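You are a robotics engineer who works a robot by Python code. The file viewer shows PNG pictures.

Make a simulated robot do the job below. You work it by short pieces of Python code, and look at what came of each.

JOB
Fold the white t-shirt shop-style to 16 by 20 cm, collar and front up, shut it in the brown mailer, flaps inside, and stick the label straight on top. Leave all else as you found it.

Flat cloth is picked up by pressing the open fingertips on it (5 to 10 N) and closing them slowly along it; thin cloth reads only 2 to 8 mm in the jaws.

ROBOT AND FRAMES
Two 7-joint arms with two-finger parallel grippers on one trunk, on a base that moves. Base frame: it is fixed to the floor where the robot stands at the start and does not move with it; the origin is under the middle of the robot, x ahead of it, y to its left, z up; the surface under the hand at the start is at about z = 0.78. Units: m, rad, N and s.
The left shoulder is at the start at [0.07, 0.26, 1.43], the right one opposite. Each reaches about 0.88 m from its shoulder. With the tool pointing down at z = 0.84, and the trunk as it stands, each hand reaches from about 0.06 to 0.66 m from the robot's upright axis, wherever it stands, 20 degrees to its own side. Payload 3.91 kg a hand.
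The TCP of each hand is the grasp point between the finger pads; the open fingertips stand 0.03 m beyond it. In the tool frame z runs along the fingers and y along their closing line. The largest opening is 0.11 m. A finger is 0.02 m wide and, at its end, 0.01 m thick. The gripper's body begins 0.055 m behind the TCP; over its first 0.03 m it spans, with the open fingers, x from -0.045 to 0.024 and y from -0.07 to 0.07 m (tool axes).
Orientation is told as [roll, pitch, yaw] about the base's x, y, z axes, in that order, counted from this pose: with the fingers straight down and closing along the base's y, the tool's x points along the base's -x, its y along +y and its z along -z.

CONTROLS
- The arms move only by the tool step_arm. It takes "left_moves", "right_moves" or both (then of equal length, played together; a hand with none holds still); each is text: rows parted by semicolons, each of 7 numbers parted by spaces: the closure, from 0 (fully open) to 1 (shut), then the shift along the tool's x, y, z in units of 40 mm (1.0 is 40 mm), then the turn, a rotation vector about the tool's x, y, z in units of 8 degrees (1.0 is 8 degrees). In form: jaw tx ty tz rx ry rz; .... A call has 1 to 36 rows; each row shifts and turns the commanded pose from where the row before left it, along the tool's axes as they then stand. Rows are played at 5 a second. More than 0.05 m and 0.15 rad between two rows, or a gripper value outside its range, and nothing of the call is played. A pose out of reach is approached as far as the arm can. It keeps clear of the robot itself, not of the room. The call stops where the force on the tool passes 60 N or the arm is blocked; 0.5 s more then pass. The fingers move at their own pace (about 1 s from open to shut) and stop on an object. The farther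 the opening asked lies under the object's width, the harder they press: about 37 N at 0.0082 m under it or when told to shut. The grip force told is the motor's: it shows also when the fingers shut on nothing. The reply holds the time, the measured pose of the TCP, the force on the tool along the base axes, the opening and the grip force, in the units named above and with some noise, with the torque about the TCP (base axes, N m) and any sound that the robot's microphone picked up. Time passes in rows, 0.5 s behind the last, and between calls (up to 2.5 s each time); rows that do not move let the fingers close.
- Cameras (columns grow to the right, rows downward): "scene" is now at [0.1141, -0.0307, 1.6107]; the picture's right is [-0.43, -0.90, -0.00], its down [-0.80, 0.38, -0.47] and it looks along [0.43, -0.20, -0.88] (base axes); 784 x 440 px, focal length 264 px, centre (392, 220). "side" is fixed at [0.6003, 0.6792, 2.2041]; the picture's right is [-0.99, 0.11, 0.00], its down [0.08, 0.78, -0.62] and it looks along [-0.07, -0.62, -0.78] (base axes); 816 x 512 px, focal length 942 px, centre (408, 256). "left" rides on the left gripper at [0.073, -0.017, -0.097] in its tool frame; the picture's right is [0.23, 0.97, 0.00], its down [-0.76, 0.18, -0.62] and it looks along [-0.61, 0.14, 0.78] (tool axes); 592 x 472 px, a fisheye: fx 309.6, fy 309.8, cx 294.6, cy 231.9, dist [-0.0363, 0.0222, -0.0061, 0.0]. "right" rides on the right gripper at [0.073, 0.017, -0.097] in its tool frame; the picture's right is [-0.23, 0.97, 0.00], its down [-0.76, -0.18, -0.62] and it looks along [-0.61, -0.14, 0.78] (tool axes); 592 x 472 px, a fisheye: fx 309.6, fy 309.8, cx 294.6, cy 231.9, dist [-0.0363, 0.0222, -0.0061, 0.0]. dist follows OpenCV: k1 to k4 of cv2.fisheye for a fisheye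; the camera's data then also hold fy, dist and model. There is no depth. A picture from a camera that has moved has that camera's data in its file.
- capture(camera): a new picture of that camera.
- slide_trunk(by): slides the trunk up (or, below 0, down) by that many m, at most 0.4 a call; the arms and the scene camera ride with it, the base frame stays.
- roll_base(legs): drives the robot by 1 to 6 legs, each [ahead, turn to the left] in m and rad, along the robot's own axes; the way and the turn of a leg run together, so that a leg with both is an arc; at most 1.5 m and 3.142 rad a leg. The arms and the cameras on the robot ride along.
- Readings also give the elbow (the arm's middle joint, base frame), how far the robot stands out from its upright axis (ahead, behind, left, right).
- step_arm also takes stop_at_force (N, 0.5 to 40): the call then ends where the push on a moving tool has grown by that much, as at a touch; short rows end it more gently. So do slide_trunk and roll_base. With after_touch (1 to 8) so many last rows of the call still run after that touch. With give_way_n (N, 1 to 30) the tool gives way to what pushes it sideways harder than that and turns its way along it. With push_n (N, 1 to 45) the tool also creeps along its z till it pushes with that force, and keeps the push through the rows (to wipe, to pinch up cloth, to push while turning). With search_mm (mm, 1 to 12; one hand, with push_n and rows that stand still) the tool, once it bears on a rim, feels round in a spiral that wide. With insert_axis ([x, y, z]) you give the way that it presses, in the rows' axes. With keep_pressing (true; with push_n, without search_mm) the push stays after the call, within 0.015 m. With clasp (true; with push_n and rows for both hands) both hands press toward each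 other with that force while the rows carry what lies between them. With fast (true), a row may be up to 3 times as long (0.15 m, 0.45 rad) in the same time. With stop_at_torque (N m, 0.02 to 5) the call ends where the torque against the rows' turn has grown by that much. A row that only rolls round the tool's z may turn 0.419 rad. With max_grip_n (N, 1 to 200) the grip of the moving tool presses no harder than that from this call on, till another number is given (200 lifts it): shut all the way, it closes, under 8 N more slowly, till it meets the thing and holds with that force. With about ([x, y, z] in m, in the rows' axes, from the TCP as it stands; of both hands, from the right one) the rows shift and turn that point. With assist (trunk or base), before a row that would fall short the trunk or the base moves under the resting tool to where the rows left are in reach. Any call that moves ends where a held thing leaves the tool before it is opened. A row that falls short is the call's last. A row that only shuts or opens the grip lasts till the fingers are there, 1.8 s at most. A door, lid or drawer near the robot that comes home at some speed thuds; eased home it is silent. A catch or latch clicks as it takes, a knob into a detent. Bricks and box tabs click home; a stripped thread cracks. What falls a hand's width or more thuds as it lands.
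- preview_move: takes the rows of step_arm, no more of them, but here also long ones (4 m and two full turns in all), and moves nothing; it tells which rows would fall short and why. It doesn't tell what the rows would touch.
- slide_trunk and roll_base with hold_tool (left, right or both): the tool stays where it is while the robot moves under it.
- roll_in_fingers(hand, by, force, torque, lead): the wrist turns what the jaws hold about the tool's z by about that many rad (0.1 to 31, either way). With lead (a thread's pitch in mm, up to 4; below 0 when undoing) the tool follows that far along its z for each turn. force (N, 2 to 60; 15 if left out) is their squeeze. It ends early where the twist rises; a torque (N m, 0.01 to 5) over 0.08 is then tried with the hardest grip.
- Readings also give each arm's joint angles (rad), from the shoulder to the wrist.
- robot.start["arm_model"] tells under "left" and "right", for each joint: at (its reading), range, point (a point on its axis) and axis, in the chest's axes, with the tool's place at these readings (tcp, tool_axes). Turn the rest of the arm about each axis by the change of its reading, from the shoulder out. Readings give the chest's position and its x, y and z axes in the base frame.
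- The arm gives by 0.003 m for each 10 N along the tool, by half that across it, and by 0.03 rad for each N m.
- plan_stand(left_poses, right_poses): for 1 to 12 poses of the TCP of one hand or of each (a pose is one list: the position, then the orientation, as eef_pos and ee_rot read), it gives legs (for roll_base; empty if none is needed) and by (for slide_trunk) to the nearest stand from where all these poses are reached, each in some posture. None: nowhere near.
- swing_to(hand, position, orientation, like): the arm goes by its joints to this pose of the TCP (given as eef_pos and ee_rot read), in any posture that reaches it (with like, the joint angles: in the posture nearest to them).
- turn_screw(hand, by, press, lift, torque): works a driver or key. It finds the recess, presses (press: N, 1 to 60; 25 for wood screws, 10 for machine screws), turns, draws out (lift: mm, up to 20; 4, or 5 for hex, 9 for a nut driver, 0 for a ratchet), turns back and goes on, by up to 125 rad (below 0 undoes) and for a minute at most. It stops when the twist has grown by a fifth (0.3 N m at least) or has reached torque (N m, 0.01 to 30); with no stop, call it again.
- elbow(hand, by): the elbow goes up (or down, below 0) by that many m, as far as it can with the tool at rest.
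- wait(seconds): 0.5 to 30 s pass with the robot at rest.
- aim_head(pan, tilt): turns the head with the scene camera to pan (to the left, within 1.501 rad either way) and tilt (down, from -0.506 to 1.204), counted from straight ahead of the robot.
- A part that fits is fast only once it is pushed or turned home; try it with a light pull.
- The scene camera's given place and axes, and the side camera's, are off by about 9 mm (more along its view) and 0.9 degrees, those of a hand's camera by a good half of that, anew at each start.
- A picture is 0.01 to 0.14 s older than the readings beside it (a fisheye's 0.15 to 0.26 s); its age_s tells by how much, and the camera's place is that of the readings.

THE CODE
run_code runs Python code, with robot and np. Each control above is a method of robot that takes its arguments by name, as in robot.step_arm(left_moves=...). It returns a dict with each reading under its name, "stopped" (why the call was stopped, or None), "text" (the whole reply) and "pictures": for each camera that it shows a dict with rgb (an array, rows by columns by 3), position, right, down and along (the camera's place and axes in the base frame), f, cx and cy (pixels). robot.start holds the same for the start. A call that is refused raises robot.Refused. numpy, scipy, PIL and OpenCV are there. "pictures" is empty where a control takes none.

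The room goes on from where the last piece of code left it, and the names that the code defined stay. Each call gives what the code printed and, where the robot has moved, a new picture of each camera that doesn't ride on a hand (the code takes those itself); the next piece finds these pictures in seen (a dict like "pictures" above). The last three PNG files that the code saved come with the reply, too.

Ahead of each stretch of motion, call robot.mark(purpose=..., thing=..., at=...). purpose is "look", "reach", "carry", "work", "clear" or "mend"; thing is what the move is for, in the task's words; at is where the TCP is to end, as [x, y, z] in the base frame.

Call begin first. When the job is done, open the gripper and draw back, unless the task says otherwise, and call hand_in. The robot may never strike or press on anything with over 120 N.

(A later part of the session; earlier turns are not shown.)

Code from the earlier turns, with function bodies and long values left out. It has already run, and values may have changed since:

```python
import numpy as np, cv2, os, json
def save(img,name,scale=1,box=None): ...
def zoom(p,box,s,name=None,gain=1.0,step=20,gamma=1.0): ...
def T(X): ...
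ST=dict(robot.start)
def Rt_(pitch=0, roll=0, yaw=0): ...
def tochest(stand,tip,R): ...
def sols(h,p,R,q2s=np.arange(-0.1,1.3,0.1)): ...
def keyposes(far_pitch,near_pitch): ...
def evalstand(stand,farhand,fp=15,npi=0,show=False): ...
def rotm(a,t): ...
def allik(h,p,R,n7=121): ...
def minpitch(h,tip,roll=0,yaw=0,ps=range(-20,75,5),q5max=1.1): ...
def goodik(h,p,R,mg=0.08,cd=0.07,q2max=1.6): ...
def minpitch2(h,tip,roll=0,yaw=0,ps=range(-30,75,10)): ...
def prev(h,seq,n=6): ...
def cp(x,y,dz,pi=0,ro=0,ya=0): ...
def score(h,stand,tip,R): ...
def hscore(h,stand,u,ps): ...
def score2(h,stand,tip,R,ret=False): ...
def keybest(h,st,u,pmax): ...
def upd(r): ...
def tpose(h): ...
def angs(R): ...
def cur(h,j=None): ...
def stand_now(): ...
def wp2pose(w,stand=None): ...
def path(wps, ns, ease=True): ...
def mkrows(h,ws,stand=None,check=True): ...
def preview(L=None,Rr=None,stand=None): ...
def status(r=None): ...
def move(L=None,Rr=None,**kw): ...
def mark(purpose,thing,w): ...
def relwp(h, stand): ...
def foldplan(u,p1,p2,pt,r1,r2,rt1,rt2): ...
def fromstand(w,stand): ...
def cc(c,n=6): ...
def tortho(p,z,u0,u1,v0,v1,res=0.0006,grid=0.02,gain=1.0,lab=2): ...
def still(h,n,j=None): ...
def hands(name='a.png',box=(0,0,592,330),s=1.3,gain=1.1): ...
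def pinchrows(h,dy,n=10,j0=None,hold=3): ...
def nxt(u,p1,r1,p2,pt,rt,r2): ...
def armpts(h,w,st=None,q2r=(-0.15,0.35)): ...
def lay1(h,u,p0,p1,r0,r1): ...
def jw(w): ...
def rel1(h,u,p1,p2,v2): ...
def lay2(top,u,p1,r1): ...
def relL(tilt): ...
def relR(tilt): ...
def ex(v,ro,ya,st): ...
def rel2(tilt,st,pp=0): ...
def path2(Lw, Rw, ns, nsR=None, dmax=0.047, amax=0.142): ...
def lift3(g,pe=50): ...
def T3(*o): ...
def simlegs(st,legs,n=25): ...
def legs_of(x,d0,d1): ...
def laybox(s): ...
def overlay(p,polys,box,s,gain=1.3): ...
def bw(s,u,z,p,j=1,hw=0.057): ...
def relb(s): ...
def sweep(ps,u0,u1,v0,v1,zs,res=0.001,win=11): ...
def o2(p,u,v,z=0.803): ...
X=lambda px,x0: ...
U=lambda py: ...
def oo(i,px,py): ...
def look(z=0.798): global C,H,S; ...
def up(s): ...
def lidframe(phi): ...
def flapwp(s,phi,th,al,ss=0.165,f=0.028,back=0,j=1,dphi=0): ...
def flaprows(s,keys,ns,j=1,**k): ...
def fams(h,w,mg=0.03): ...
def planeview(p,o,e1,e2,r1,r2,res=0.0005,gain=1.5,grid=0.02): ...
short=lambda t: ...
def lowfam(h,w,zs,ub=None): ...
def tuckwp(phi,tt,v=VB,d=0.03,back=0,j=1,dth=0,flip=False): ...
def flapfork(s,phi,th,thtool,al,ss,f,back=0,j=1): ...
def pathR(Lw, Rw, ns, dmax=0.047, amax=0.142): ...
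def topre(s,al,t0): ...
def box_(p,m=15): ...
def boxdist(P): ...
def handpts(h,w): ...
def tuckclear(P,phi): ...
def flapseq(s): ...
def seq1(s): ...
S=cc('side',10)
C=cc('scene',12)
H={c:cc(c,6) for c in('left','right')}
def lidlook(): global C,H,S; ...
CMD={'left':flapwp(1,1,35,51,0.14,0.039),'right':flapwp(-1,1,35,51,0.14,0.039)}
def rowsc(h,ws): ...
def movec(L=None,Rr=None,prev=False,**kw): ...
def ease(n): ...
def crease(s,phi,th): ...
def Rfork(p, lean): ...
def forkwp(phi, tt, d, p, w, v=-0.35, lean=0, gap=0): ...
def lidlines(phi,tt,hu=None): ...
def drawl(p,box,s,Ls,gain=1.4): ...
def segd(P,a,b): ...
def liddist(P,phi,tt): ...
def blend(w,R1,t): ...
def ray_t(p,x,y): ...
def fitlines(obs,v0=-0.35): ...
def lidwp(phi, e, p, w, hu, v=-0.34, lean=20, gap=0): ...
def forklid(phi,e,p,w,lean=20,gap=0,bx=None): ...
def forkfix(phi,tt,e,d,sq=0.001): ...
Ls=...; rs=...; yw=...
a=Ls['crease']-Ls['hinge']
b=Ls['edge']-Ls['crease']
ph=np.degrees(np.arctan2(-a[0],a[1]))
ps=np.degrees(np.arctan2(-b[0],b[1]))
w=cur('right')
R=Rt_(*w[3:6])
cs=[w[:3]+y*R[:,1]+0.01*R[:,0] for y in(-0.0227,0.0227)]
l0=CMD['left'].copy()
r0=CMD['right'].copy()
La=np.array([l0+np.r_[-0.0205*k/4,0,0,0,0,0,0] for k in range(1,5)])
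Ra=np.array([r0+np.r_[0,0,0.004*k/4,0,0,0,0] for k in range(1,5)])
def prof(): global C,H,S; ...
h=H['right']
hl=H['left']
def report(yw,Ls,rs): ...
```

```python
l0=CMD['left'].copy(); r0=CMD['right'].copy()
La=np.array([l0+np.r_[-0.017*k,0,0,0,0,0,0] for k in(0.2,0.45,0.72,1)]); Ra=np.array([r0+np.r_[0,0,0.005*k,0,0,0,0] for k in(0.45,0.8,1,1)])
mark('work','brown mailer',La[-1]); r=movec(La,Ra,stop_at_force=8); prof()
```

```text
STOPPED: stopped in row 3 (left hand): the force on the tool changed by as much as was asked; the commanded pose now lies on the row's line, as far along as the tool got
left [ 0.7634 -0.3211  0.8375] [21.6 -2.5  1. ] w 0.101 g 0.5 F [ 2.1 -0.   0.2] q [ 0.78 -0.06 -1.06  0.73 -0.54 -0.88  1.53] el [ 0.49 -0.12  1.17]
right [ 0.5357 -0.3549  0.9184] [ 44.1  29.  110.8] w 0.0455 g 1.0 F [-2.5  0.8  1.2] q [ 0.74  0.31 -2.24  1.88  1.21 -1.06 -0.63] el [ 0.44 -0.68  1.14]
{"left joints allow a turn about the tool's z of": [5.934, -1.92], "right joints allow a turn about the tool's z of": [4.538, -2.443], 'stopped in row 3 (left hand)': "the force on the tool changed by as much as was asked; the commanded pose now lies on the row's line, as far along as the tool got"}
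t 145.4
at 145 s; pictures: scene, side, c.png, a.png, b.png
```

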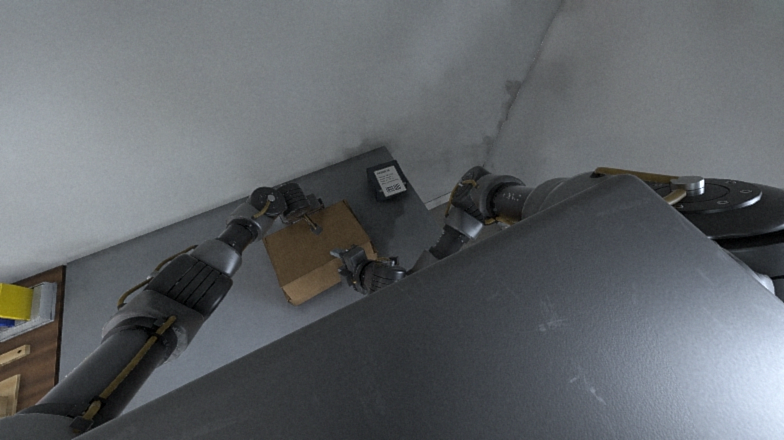

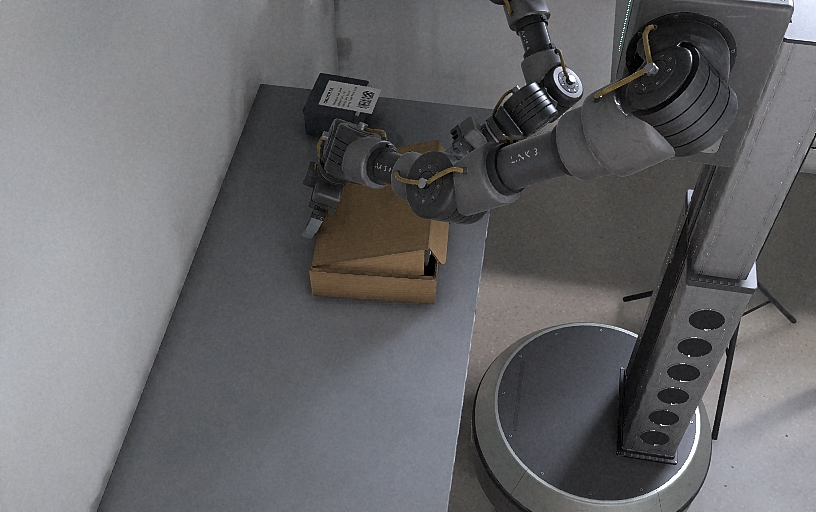

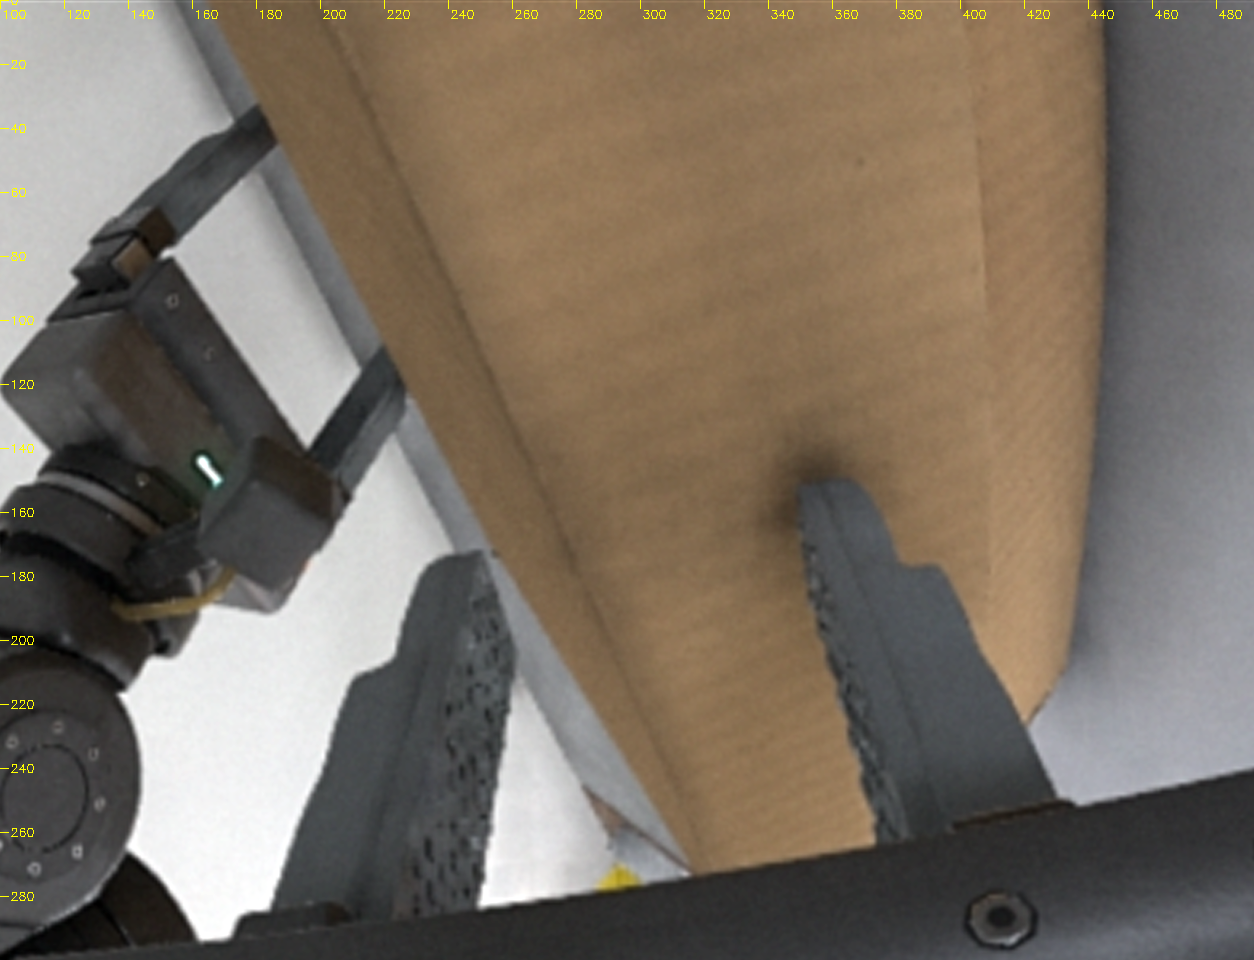

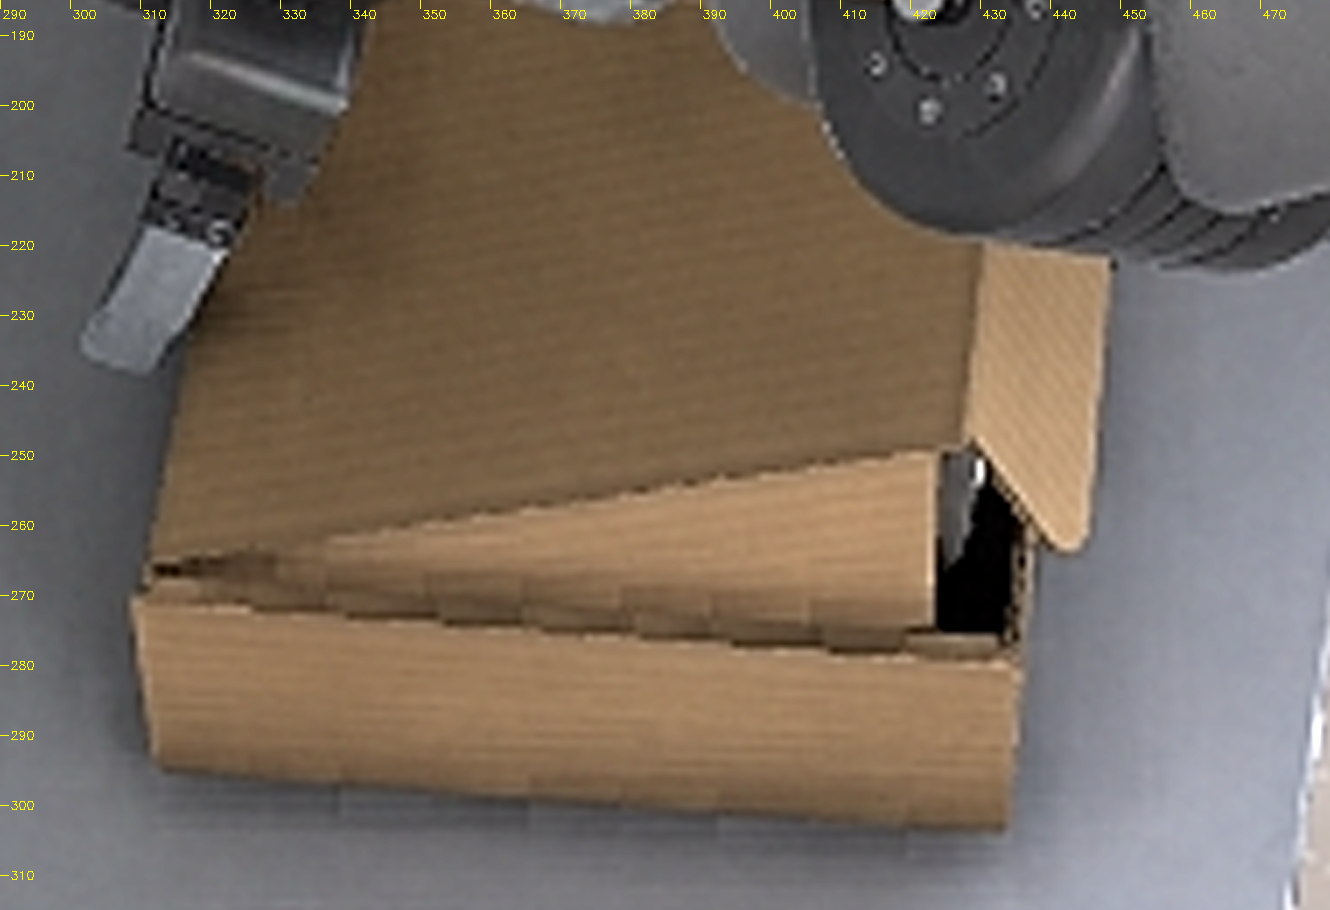

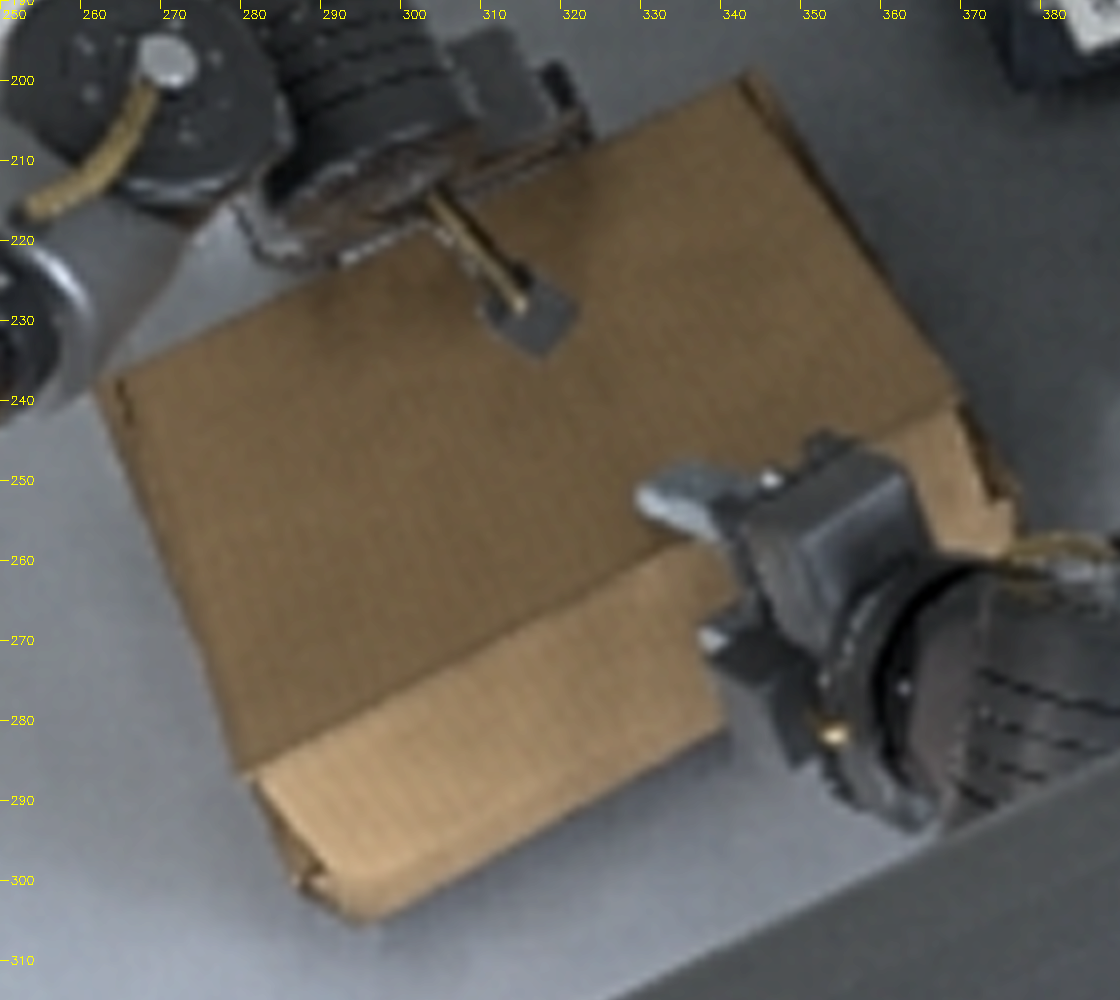

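```python
CMD['left']=cur('left'); CMD['right']=cur('right'); CMD['right'][0]+=0.001
r0=CMD['right'].copy()
Ra=np.array([r0+np.r_[0.018*k,0,0.002*min(1,2*k),0,0,0,0] for k in(0.22,0.5,0.78,1)])
mark('work','brown mailer',Ra[-1]); r=movec(None,Ra,stop_at_force=12); prof()
```

```text
left [ 0.7648 -0.3212  0.8387] [21.8 -2.5  1.4] w 0.1012 g 0.5 F [ 5.8 -0.4  0.7] q [ 0.78 -0.06 -1.06  0.74 -0.54 -0.88  1.53] el [ 0.49 -0.12  1.17]
right [ 0.5526 -0.3546  0.921 ] [ 44.   28.9 110.9] w 0.0458 g 1.4 F [-7.4  1.1  1.4] q [ 0.73  0.35 -2.14  1.88  1.04 -1.05 -0.56] el [ 0.44 -0.7   1.15]
{"right joints allow a turn about the tool's z of": [4.538, -2.793]}
t 146.7
at 147 s; pictures: scene, side, c.png, a.png, b.png
```

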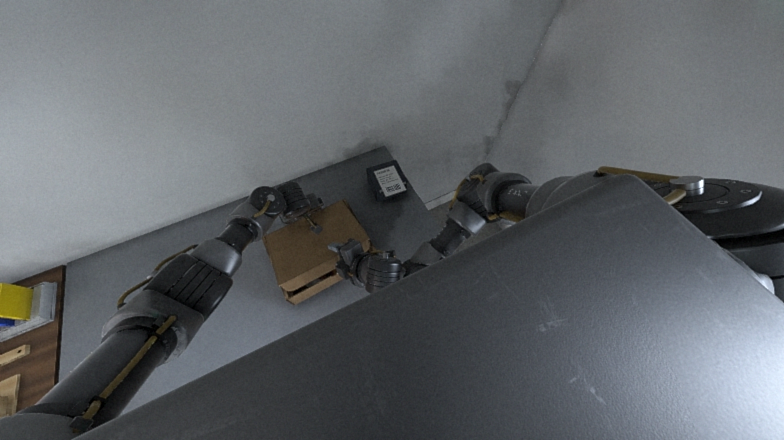

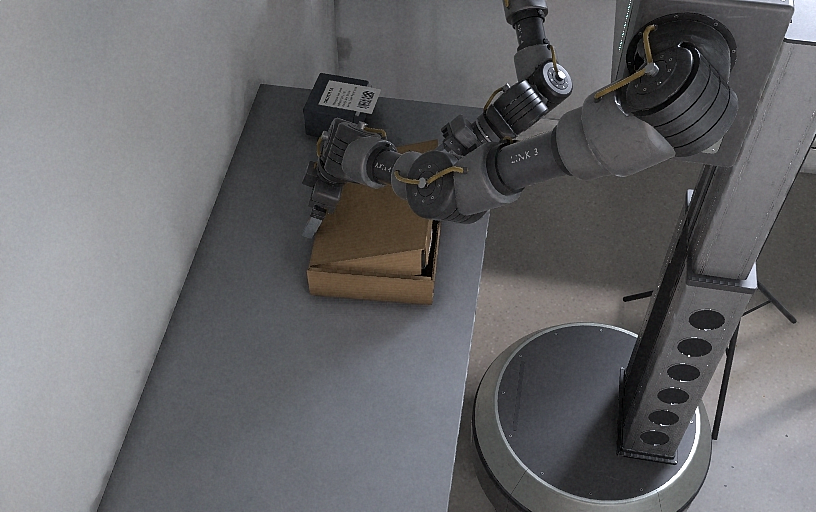

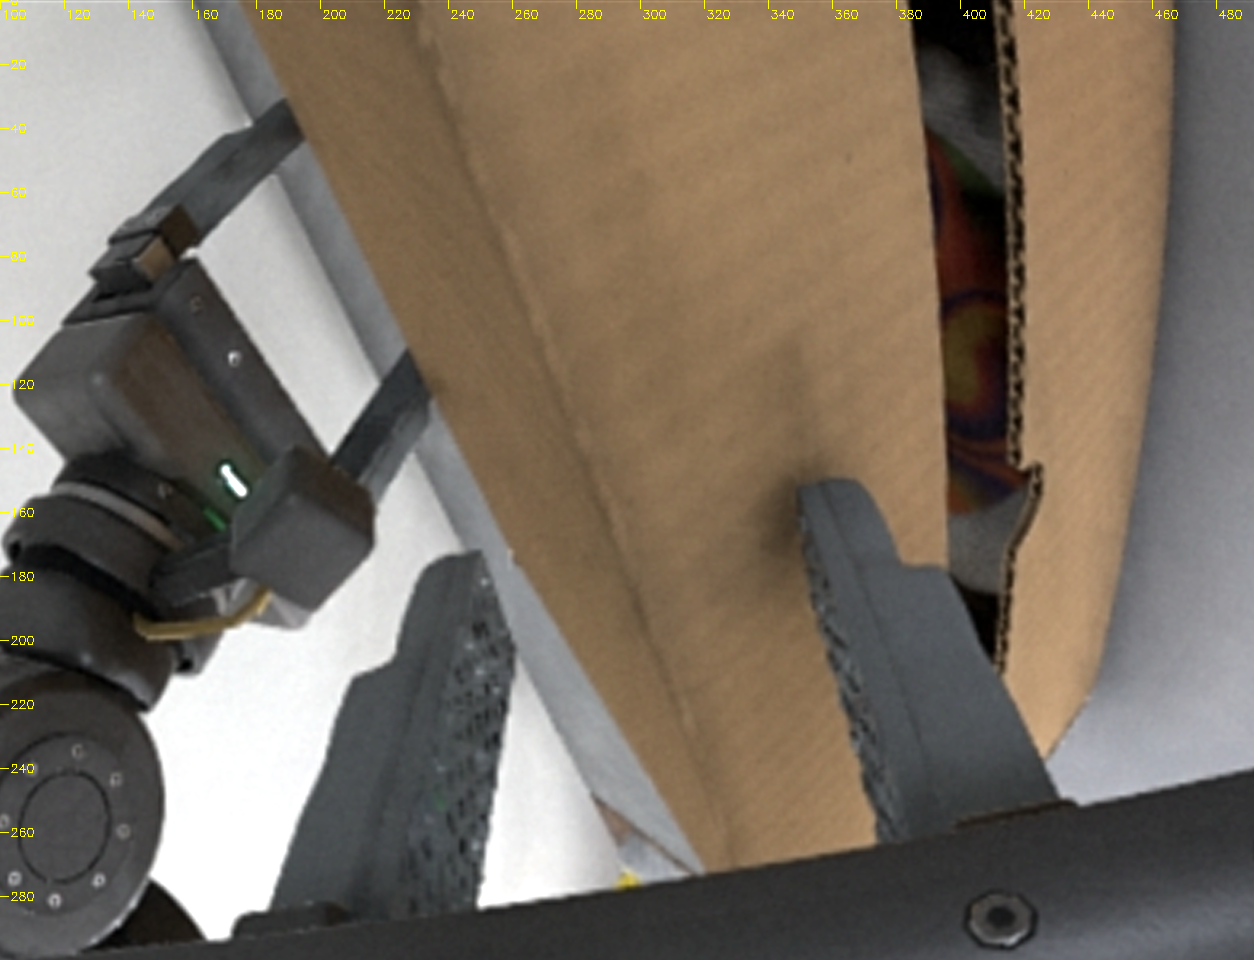

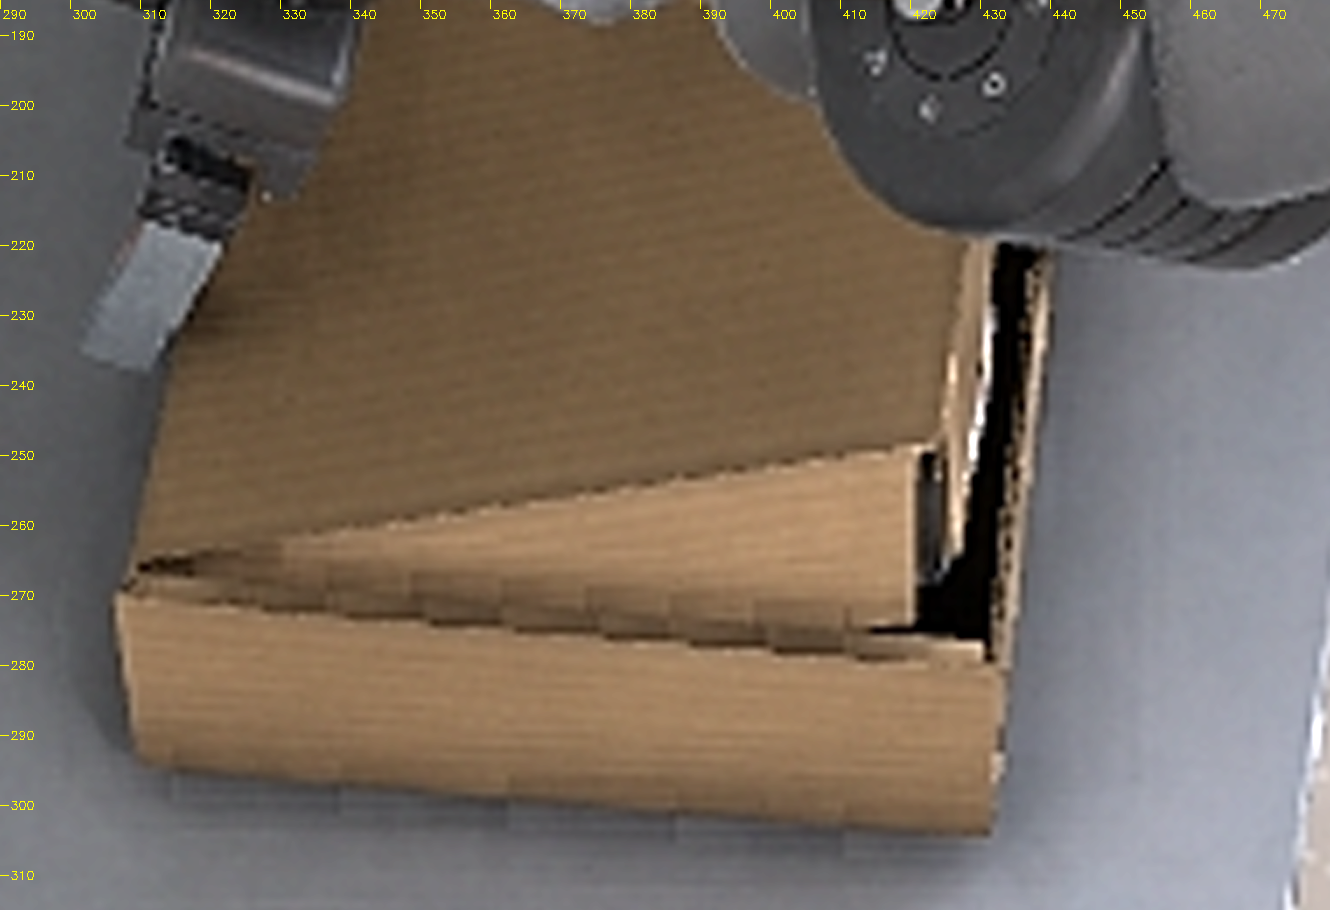

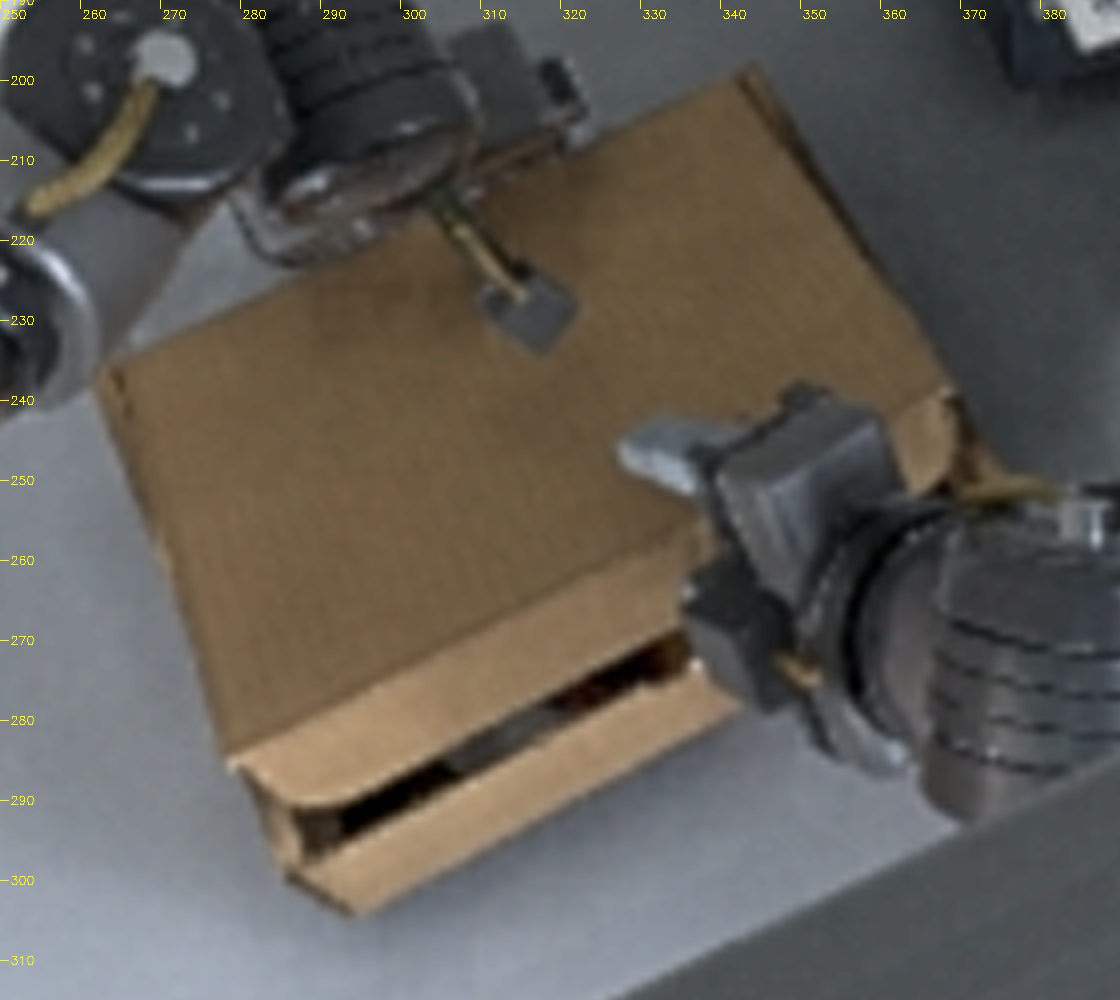

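```python
r0=CMD['right'].copy(); Ra=[]
for k,j in zip((0.15,0.38,0.62,0.84,1),(0.042,0.039,0.036,0.036,0.036)):
    w=r0.copy(); dj=(0.0455-j)/2; w[0]+=-0.007*k**0.8-dj*0.67; w[2]+=-0.032*k-dj*0.74; w[6]=jw(j); Ra.append(w)
Ra=np.array(Ra); print(np.round(Ra,4))
mark('work','brown mailer',Ra[-1]); r=movec(None,Ra,stop_at_force=12); prof()
```

```text
[[  0.552   -0.3549   0.9143  44.1335  28.9589 110.7644   0.6182]
 [  0.5493  -0.3549   0.9058  44.1335  28.9589 110.7644   0.6455]
 [  0.5467  -0.3549   0.897   44.1335  28.9589 110.7644   0.6727]
 [  0.5454  -0.3549   0.89    44.1335  28.9589 110.7644   0.6727]
 [  0.5445  -0.3549   0.8848  44.1335  28.9589 110.7644   0.6727]]
left [ 0.7648 -0.3213  0.8389] [21.8 -2.6  1.4] w 0.101 g 0.1 F [4.9 0.1 2.1] q [ 0.78 -0.06 -1.06  0.74 -0.54 -0.88  1.53] el [ 0.49 -0.12  1.17]
right [ 0.5436 -0.3551  0.8856] [ 44.1  28.8 110.8] w 0.0367 g 1.3 F [-6.   0.1  2.2] q [ 0.68  0.34 -2.14  1.77  1.   -0.98 -0.49] el [ 0.42 -0.69  1.13]
{"right joints allow a turn about the tool's z of": [4.538, -2.793]}
t 148.6
at 149 s; pictures: scene, side, c.png, a.png, b.png
```

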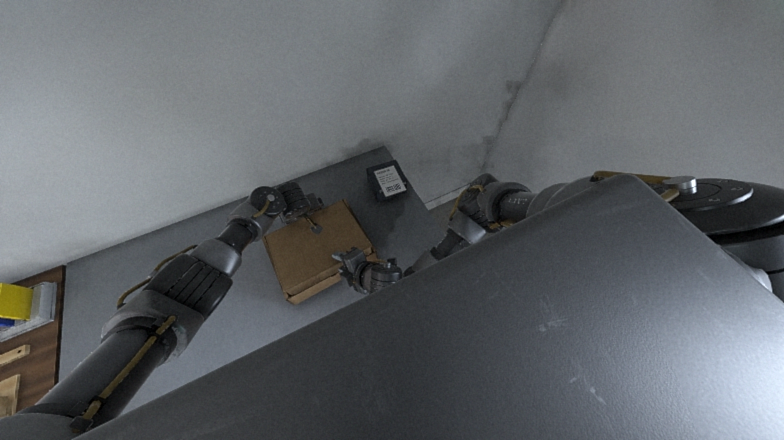

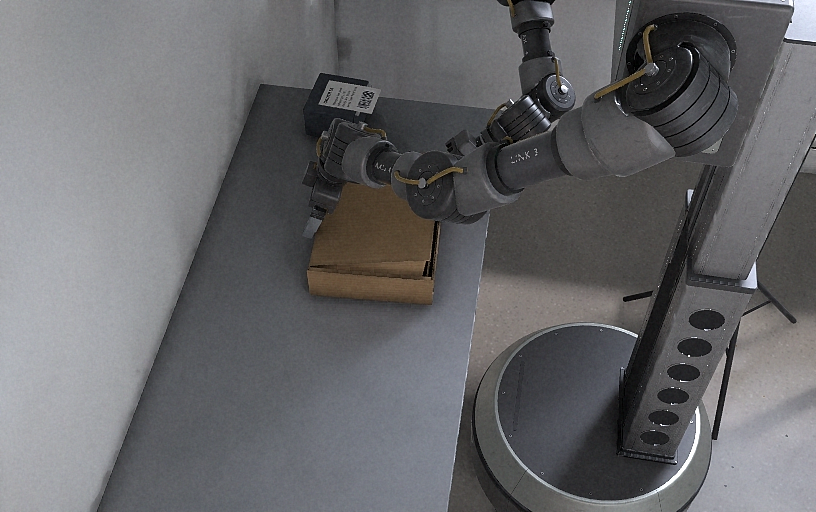

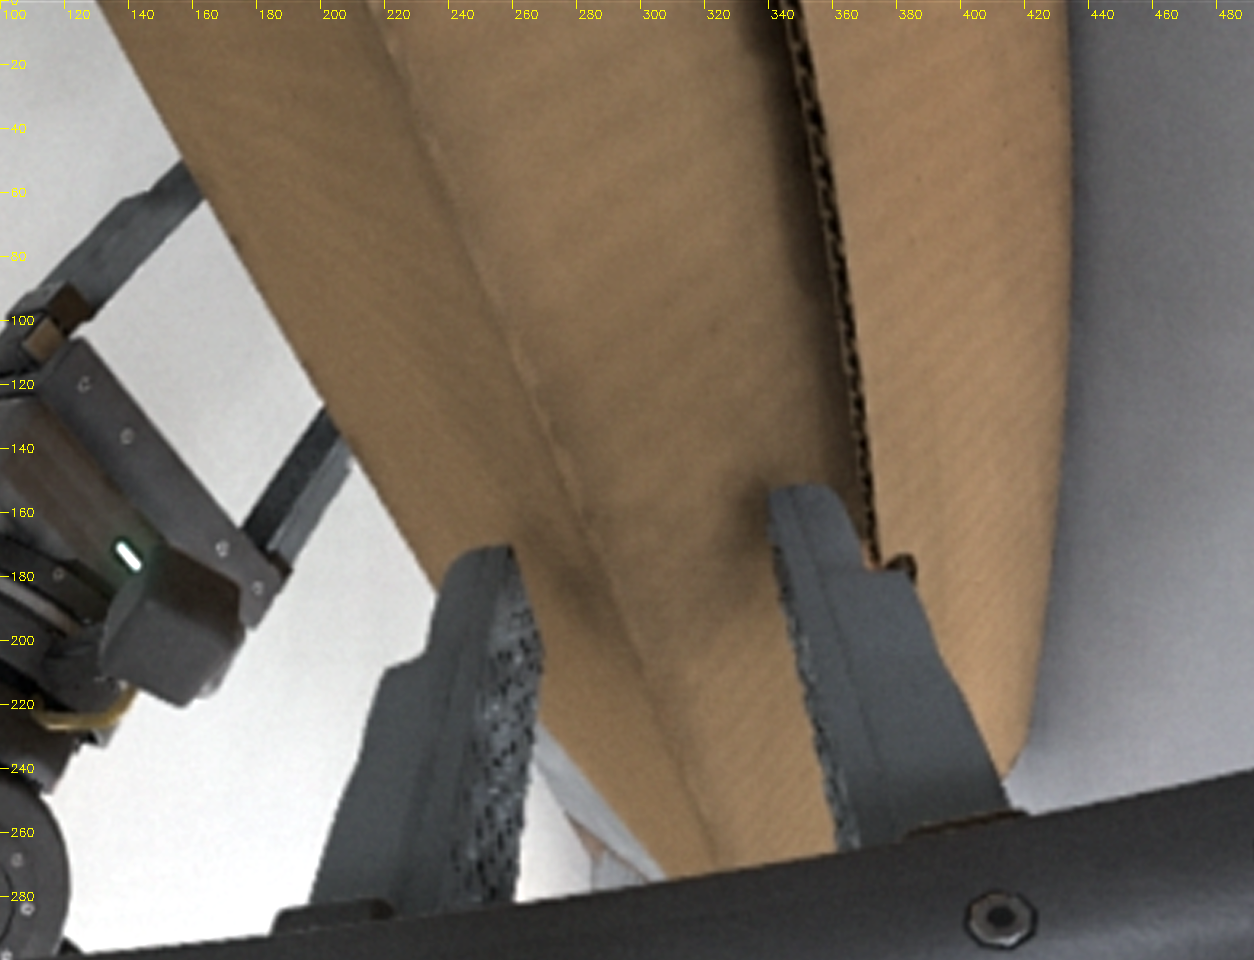

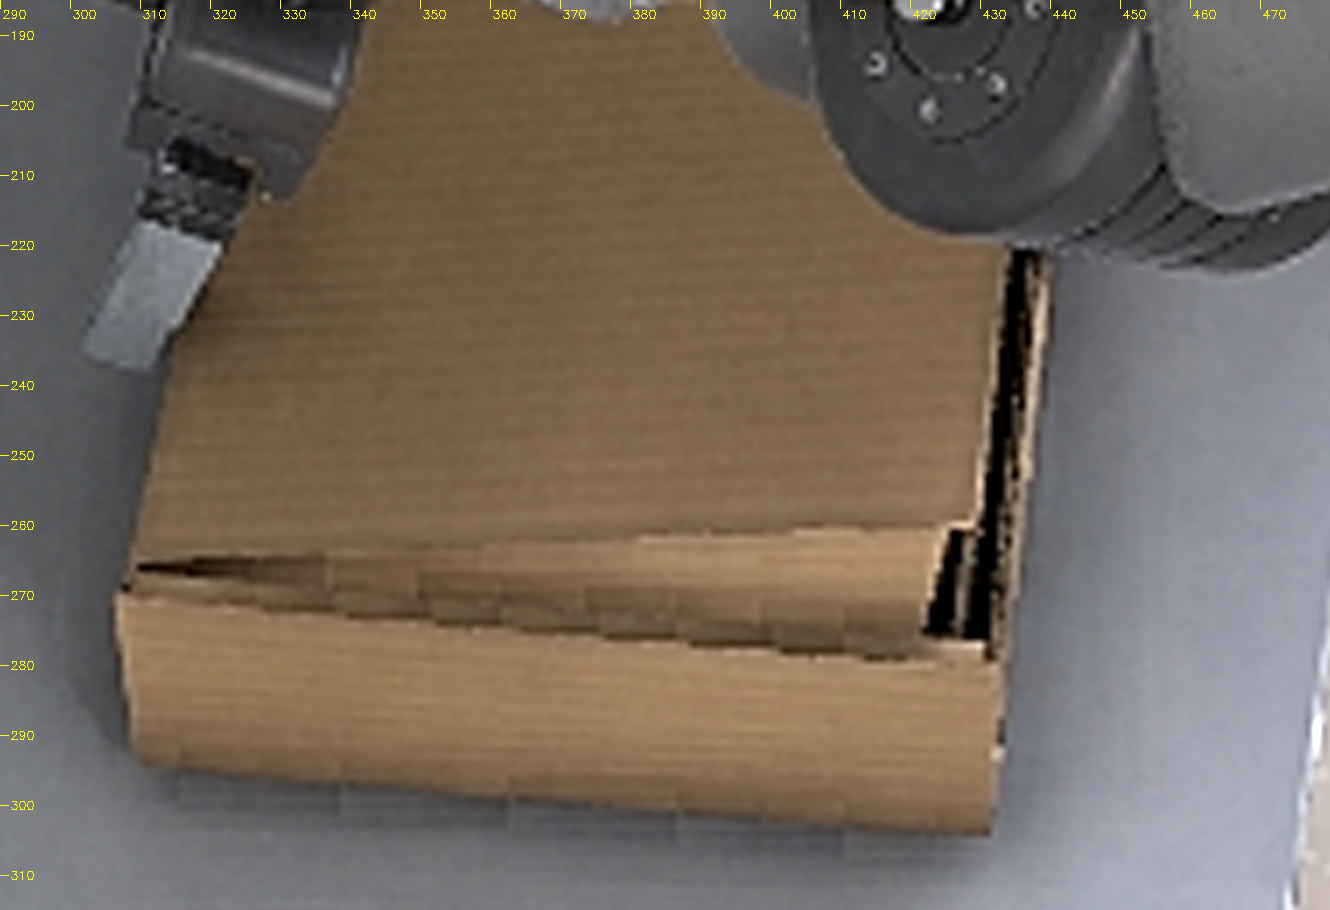

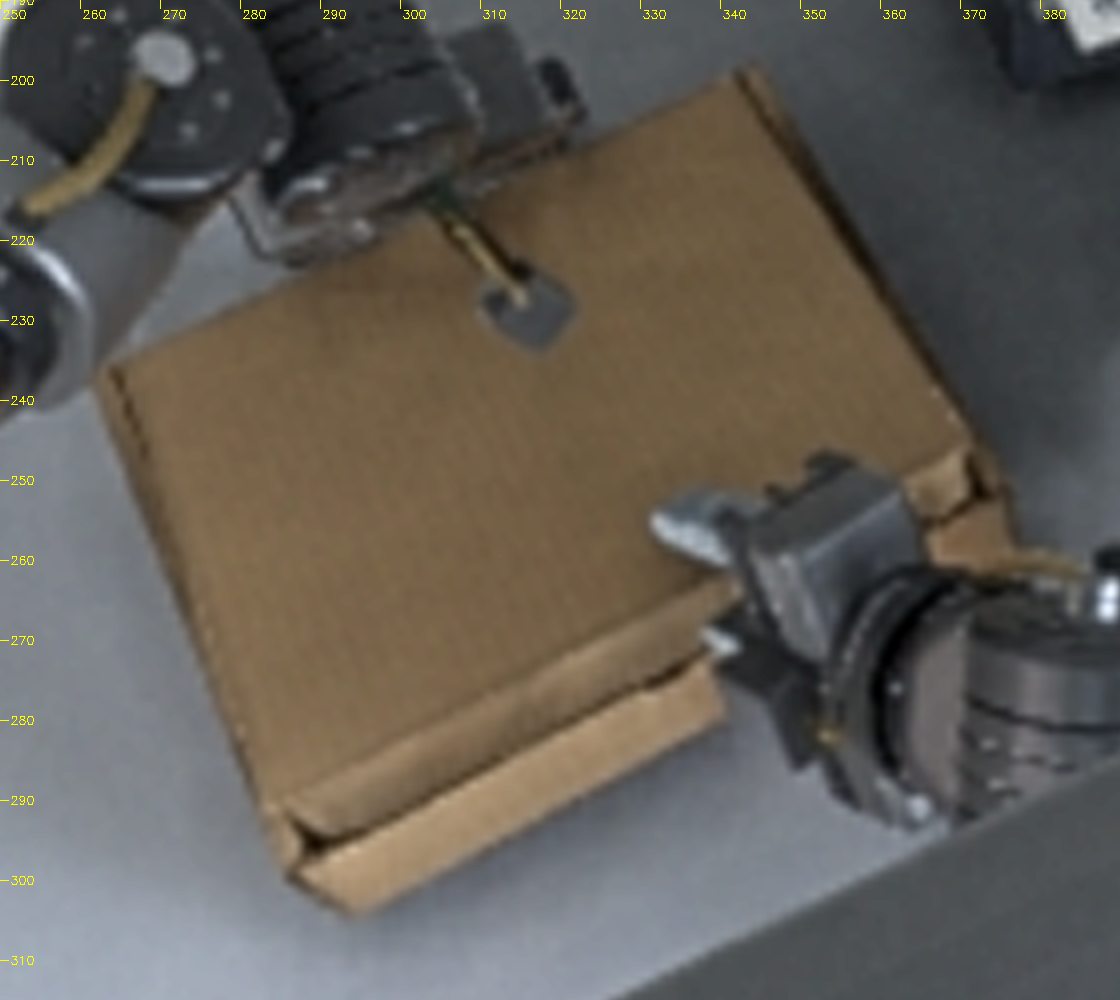

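```python
r0=CMD['right'].copy(); R0=Rt_(*r0[3:6]); cyv=-R0[:,1]; print(cyv)
def farwp(u,z,w): 
    c=cyv*w/2+0.01*R0[:,0]; return np.r_[u-c[0],r0[1],z-c[2],r0[3:6],jw(w)]
c=r0[:3]+cyv*0.018+0.01*R0[:,0]; print(c)
Ra=np.array([farwp(0.552,0.898,0.040),farwp(0.550,0.896,0.050),farwp(0.549,0.888,0.054),farwp(0.548,0.878,0.054),farwp(0.5475,0.869,0.054),farwp(0.547,0.862,0.054),farwp(0.547,0.857,0.054),farwp(0.547,0.853,0.054),farwp(0.547,0.850,0.054)])
print(movec(None,Ra,prev=True))
mark('work','brown mailer',Ra[-1]); r=movec(None,Ra,stop_at_force=10); prof(); print(r['text'][-400:])
w=cur('right'); print('far corner',w[:3]+cyv*0.027+0.01*R0[:,0])
```

```text
[ 0.67110117 -0.00505371  0.74134855]
[ 0.55912547 -0.36435209  0.89582252]
every row is in reach
STOPPED: stopped in row 9 (right hand): the force on the tool changed by as much as was asked; the commanded pose now lies on the row's line, as far along as the tool got
left [ 0.7783 -0.31    0.8558] [21.5 -2.3  0.4] w 0.101 g 0.1 F [ 1.  -0.   0.2] q [ 0.78 -0.06 -1.07  0.74 -0.55 -0.88  1.52] el [ 0.49 -0.12  1.17]
right [ 0.5173 -0.2894  0.8711] [ 44.3  29.3 111.3] w 0.0538 g 0.1 F [-2.2  1.1  1. ] q [ 0.62  0.21 -2.12  1.62  0.96 -0.98 -0.46] el [ 0.41 -0.64  1.12]
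{"right joints allow a turn about the tool's z of": [4.538, -2.967], 'stopped in row 9 (right hand)': "the force on the tool changed by as much as was asked; the commanded pose now lies on the row's line, as far along as the tool got"}
t 152.1
t x, y, heading: [0.0503, -0.3494, -0.286]
stands out: [0.63, 0.28, 0.32, 0.39]
chest position: [0.0483, -0.3507, 1.4302]
chest axes: [[0.9591, -0.283, 0.0002], [0.283, 0.9591, 0.0001], [-0.0002, 0.0, 1.0]]
head pan, tilt: [-0.443, 1.077]
stopped in row 9 (right hand): the force on the tool changed by as much as was asked; the commanded pose now lies on the row's line, as far along as the tool got
far corner [ 0.53798948 -0.29890026  0.88870466]
at 152 s; pictures: scene, side, c.png, a.png, b.png
```

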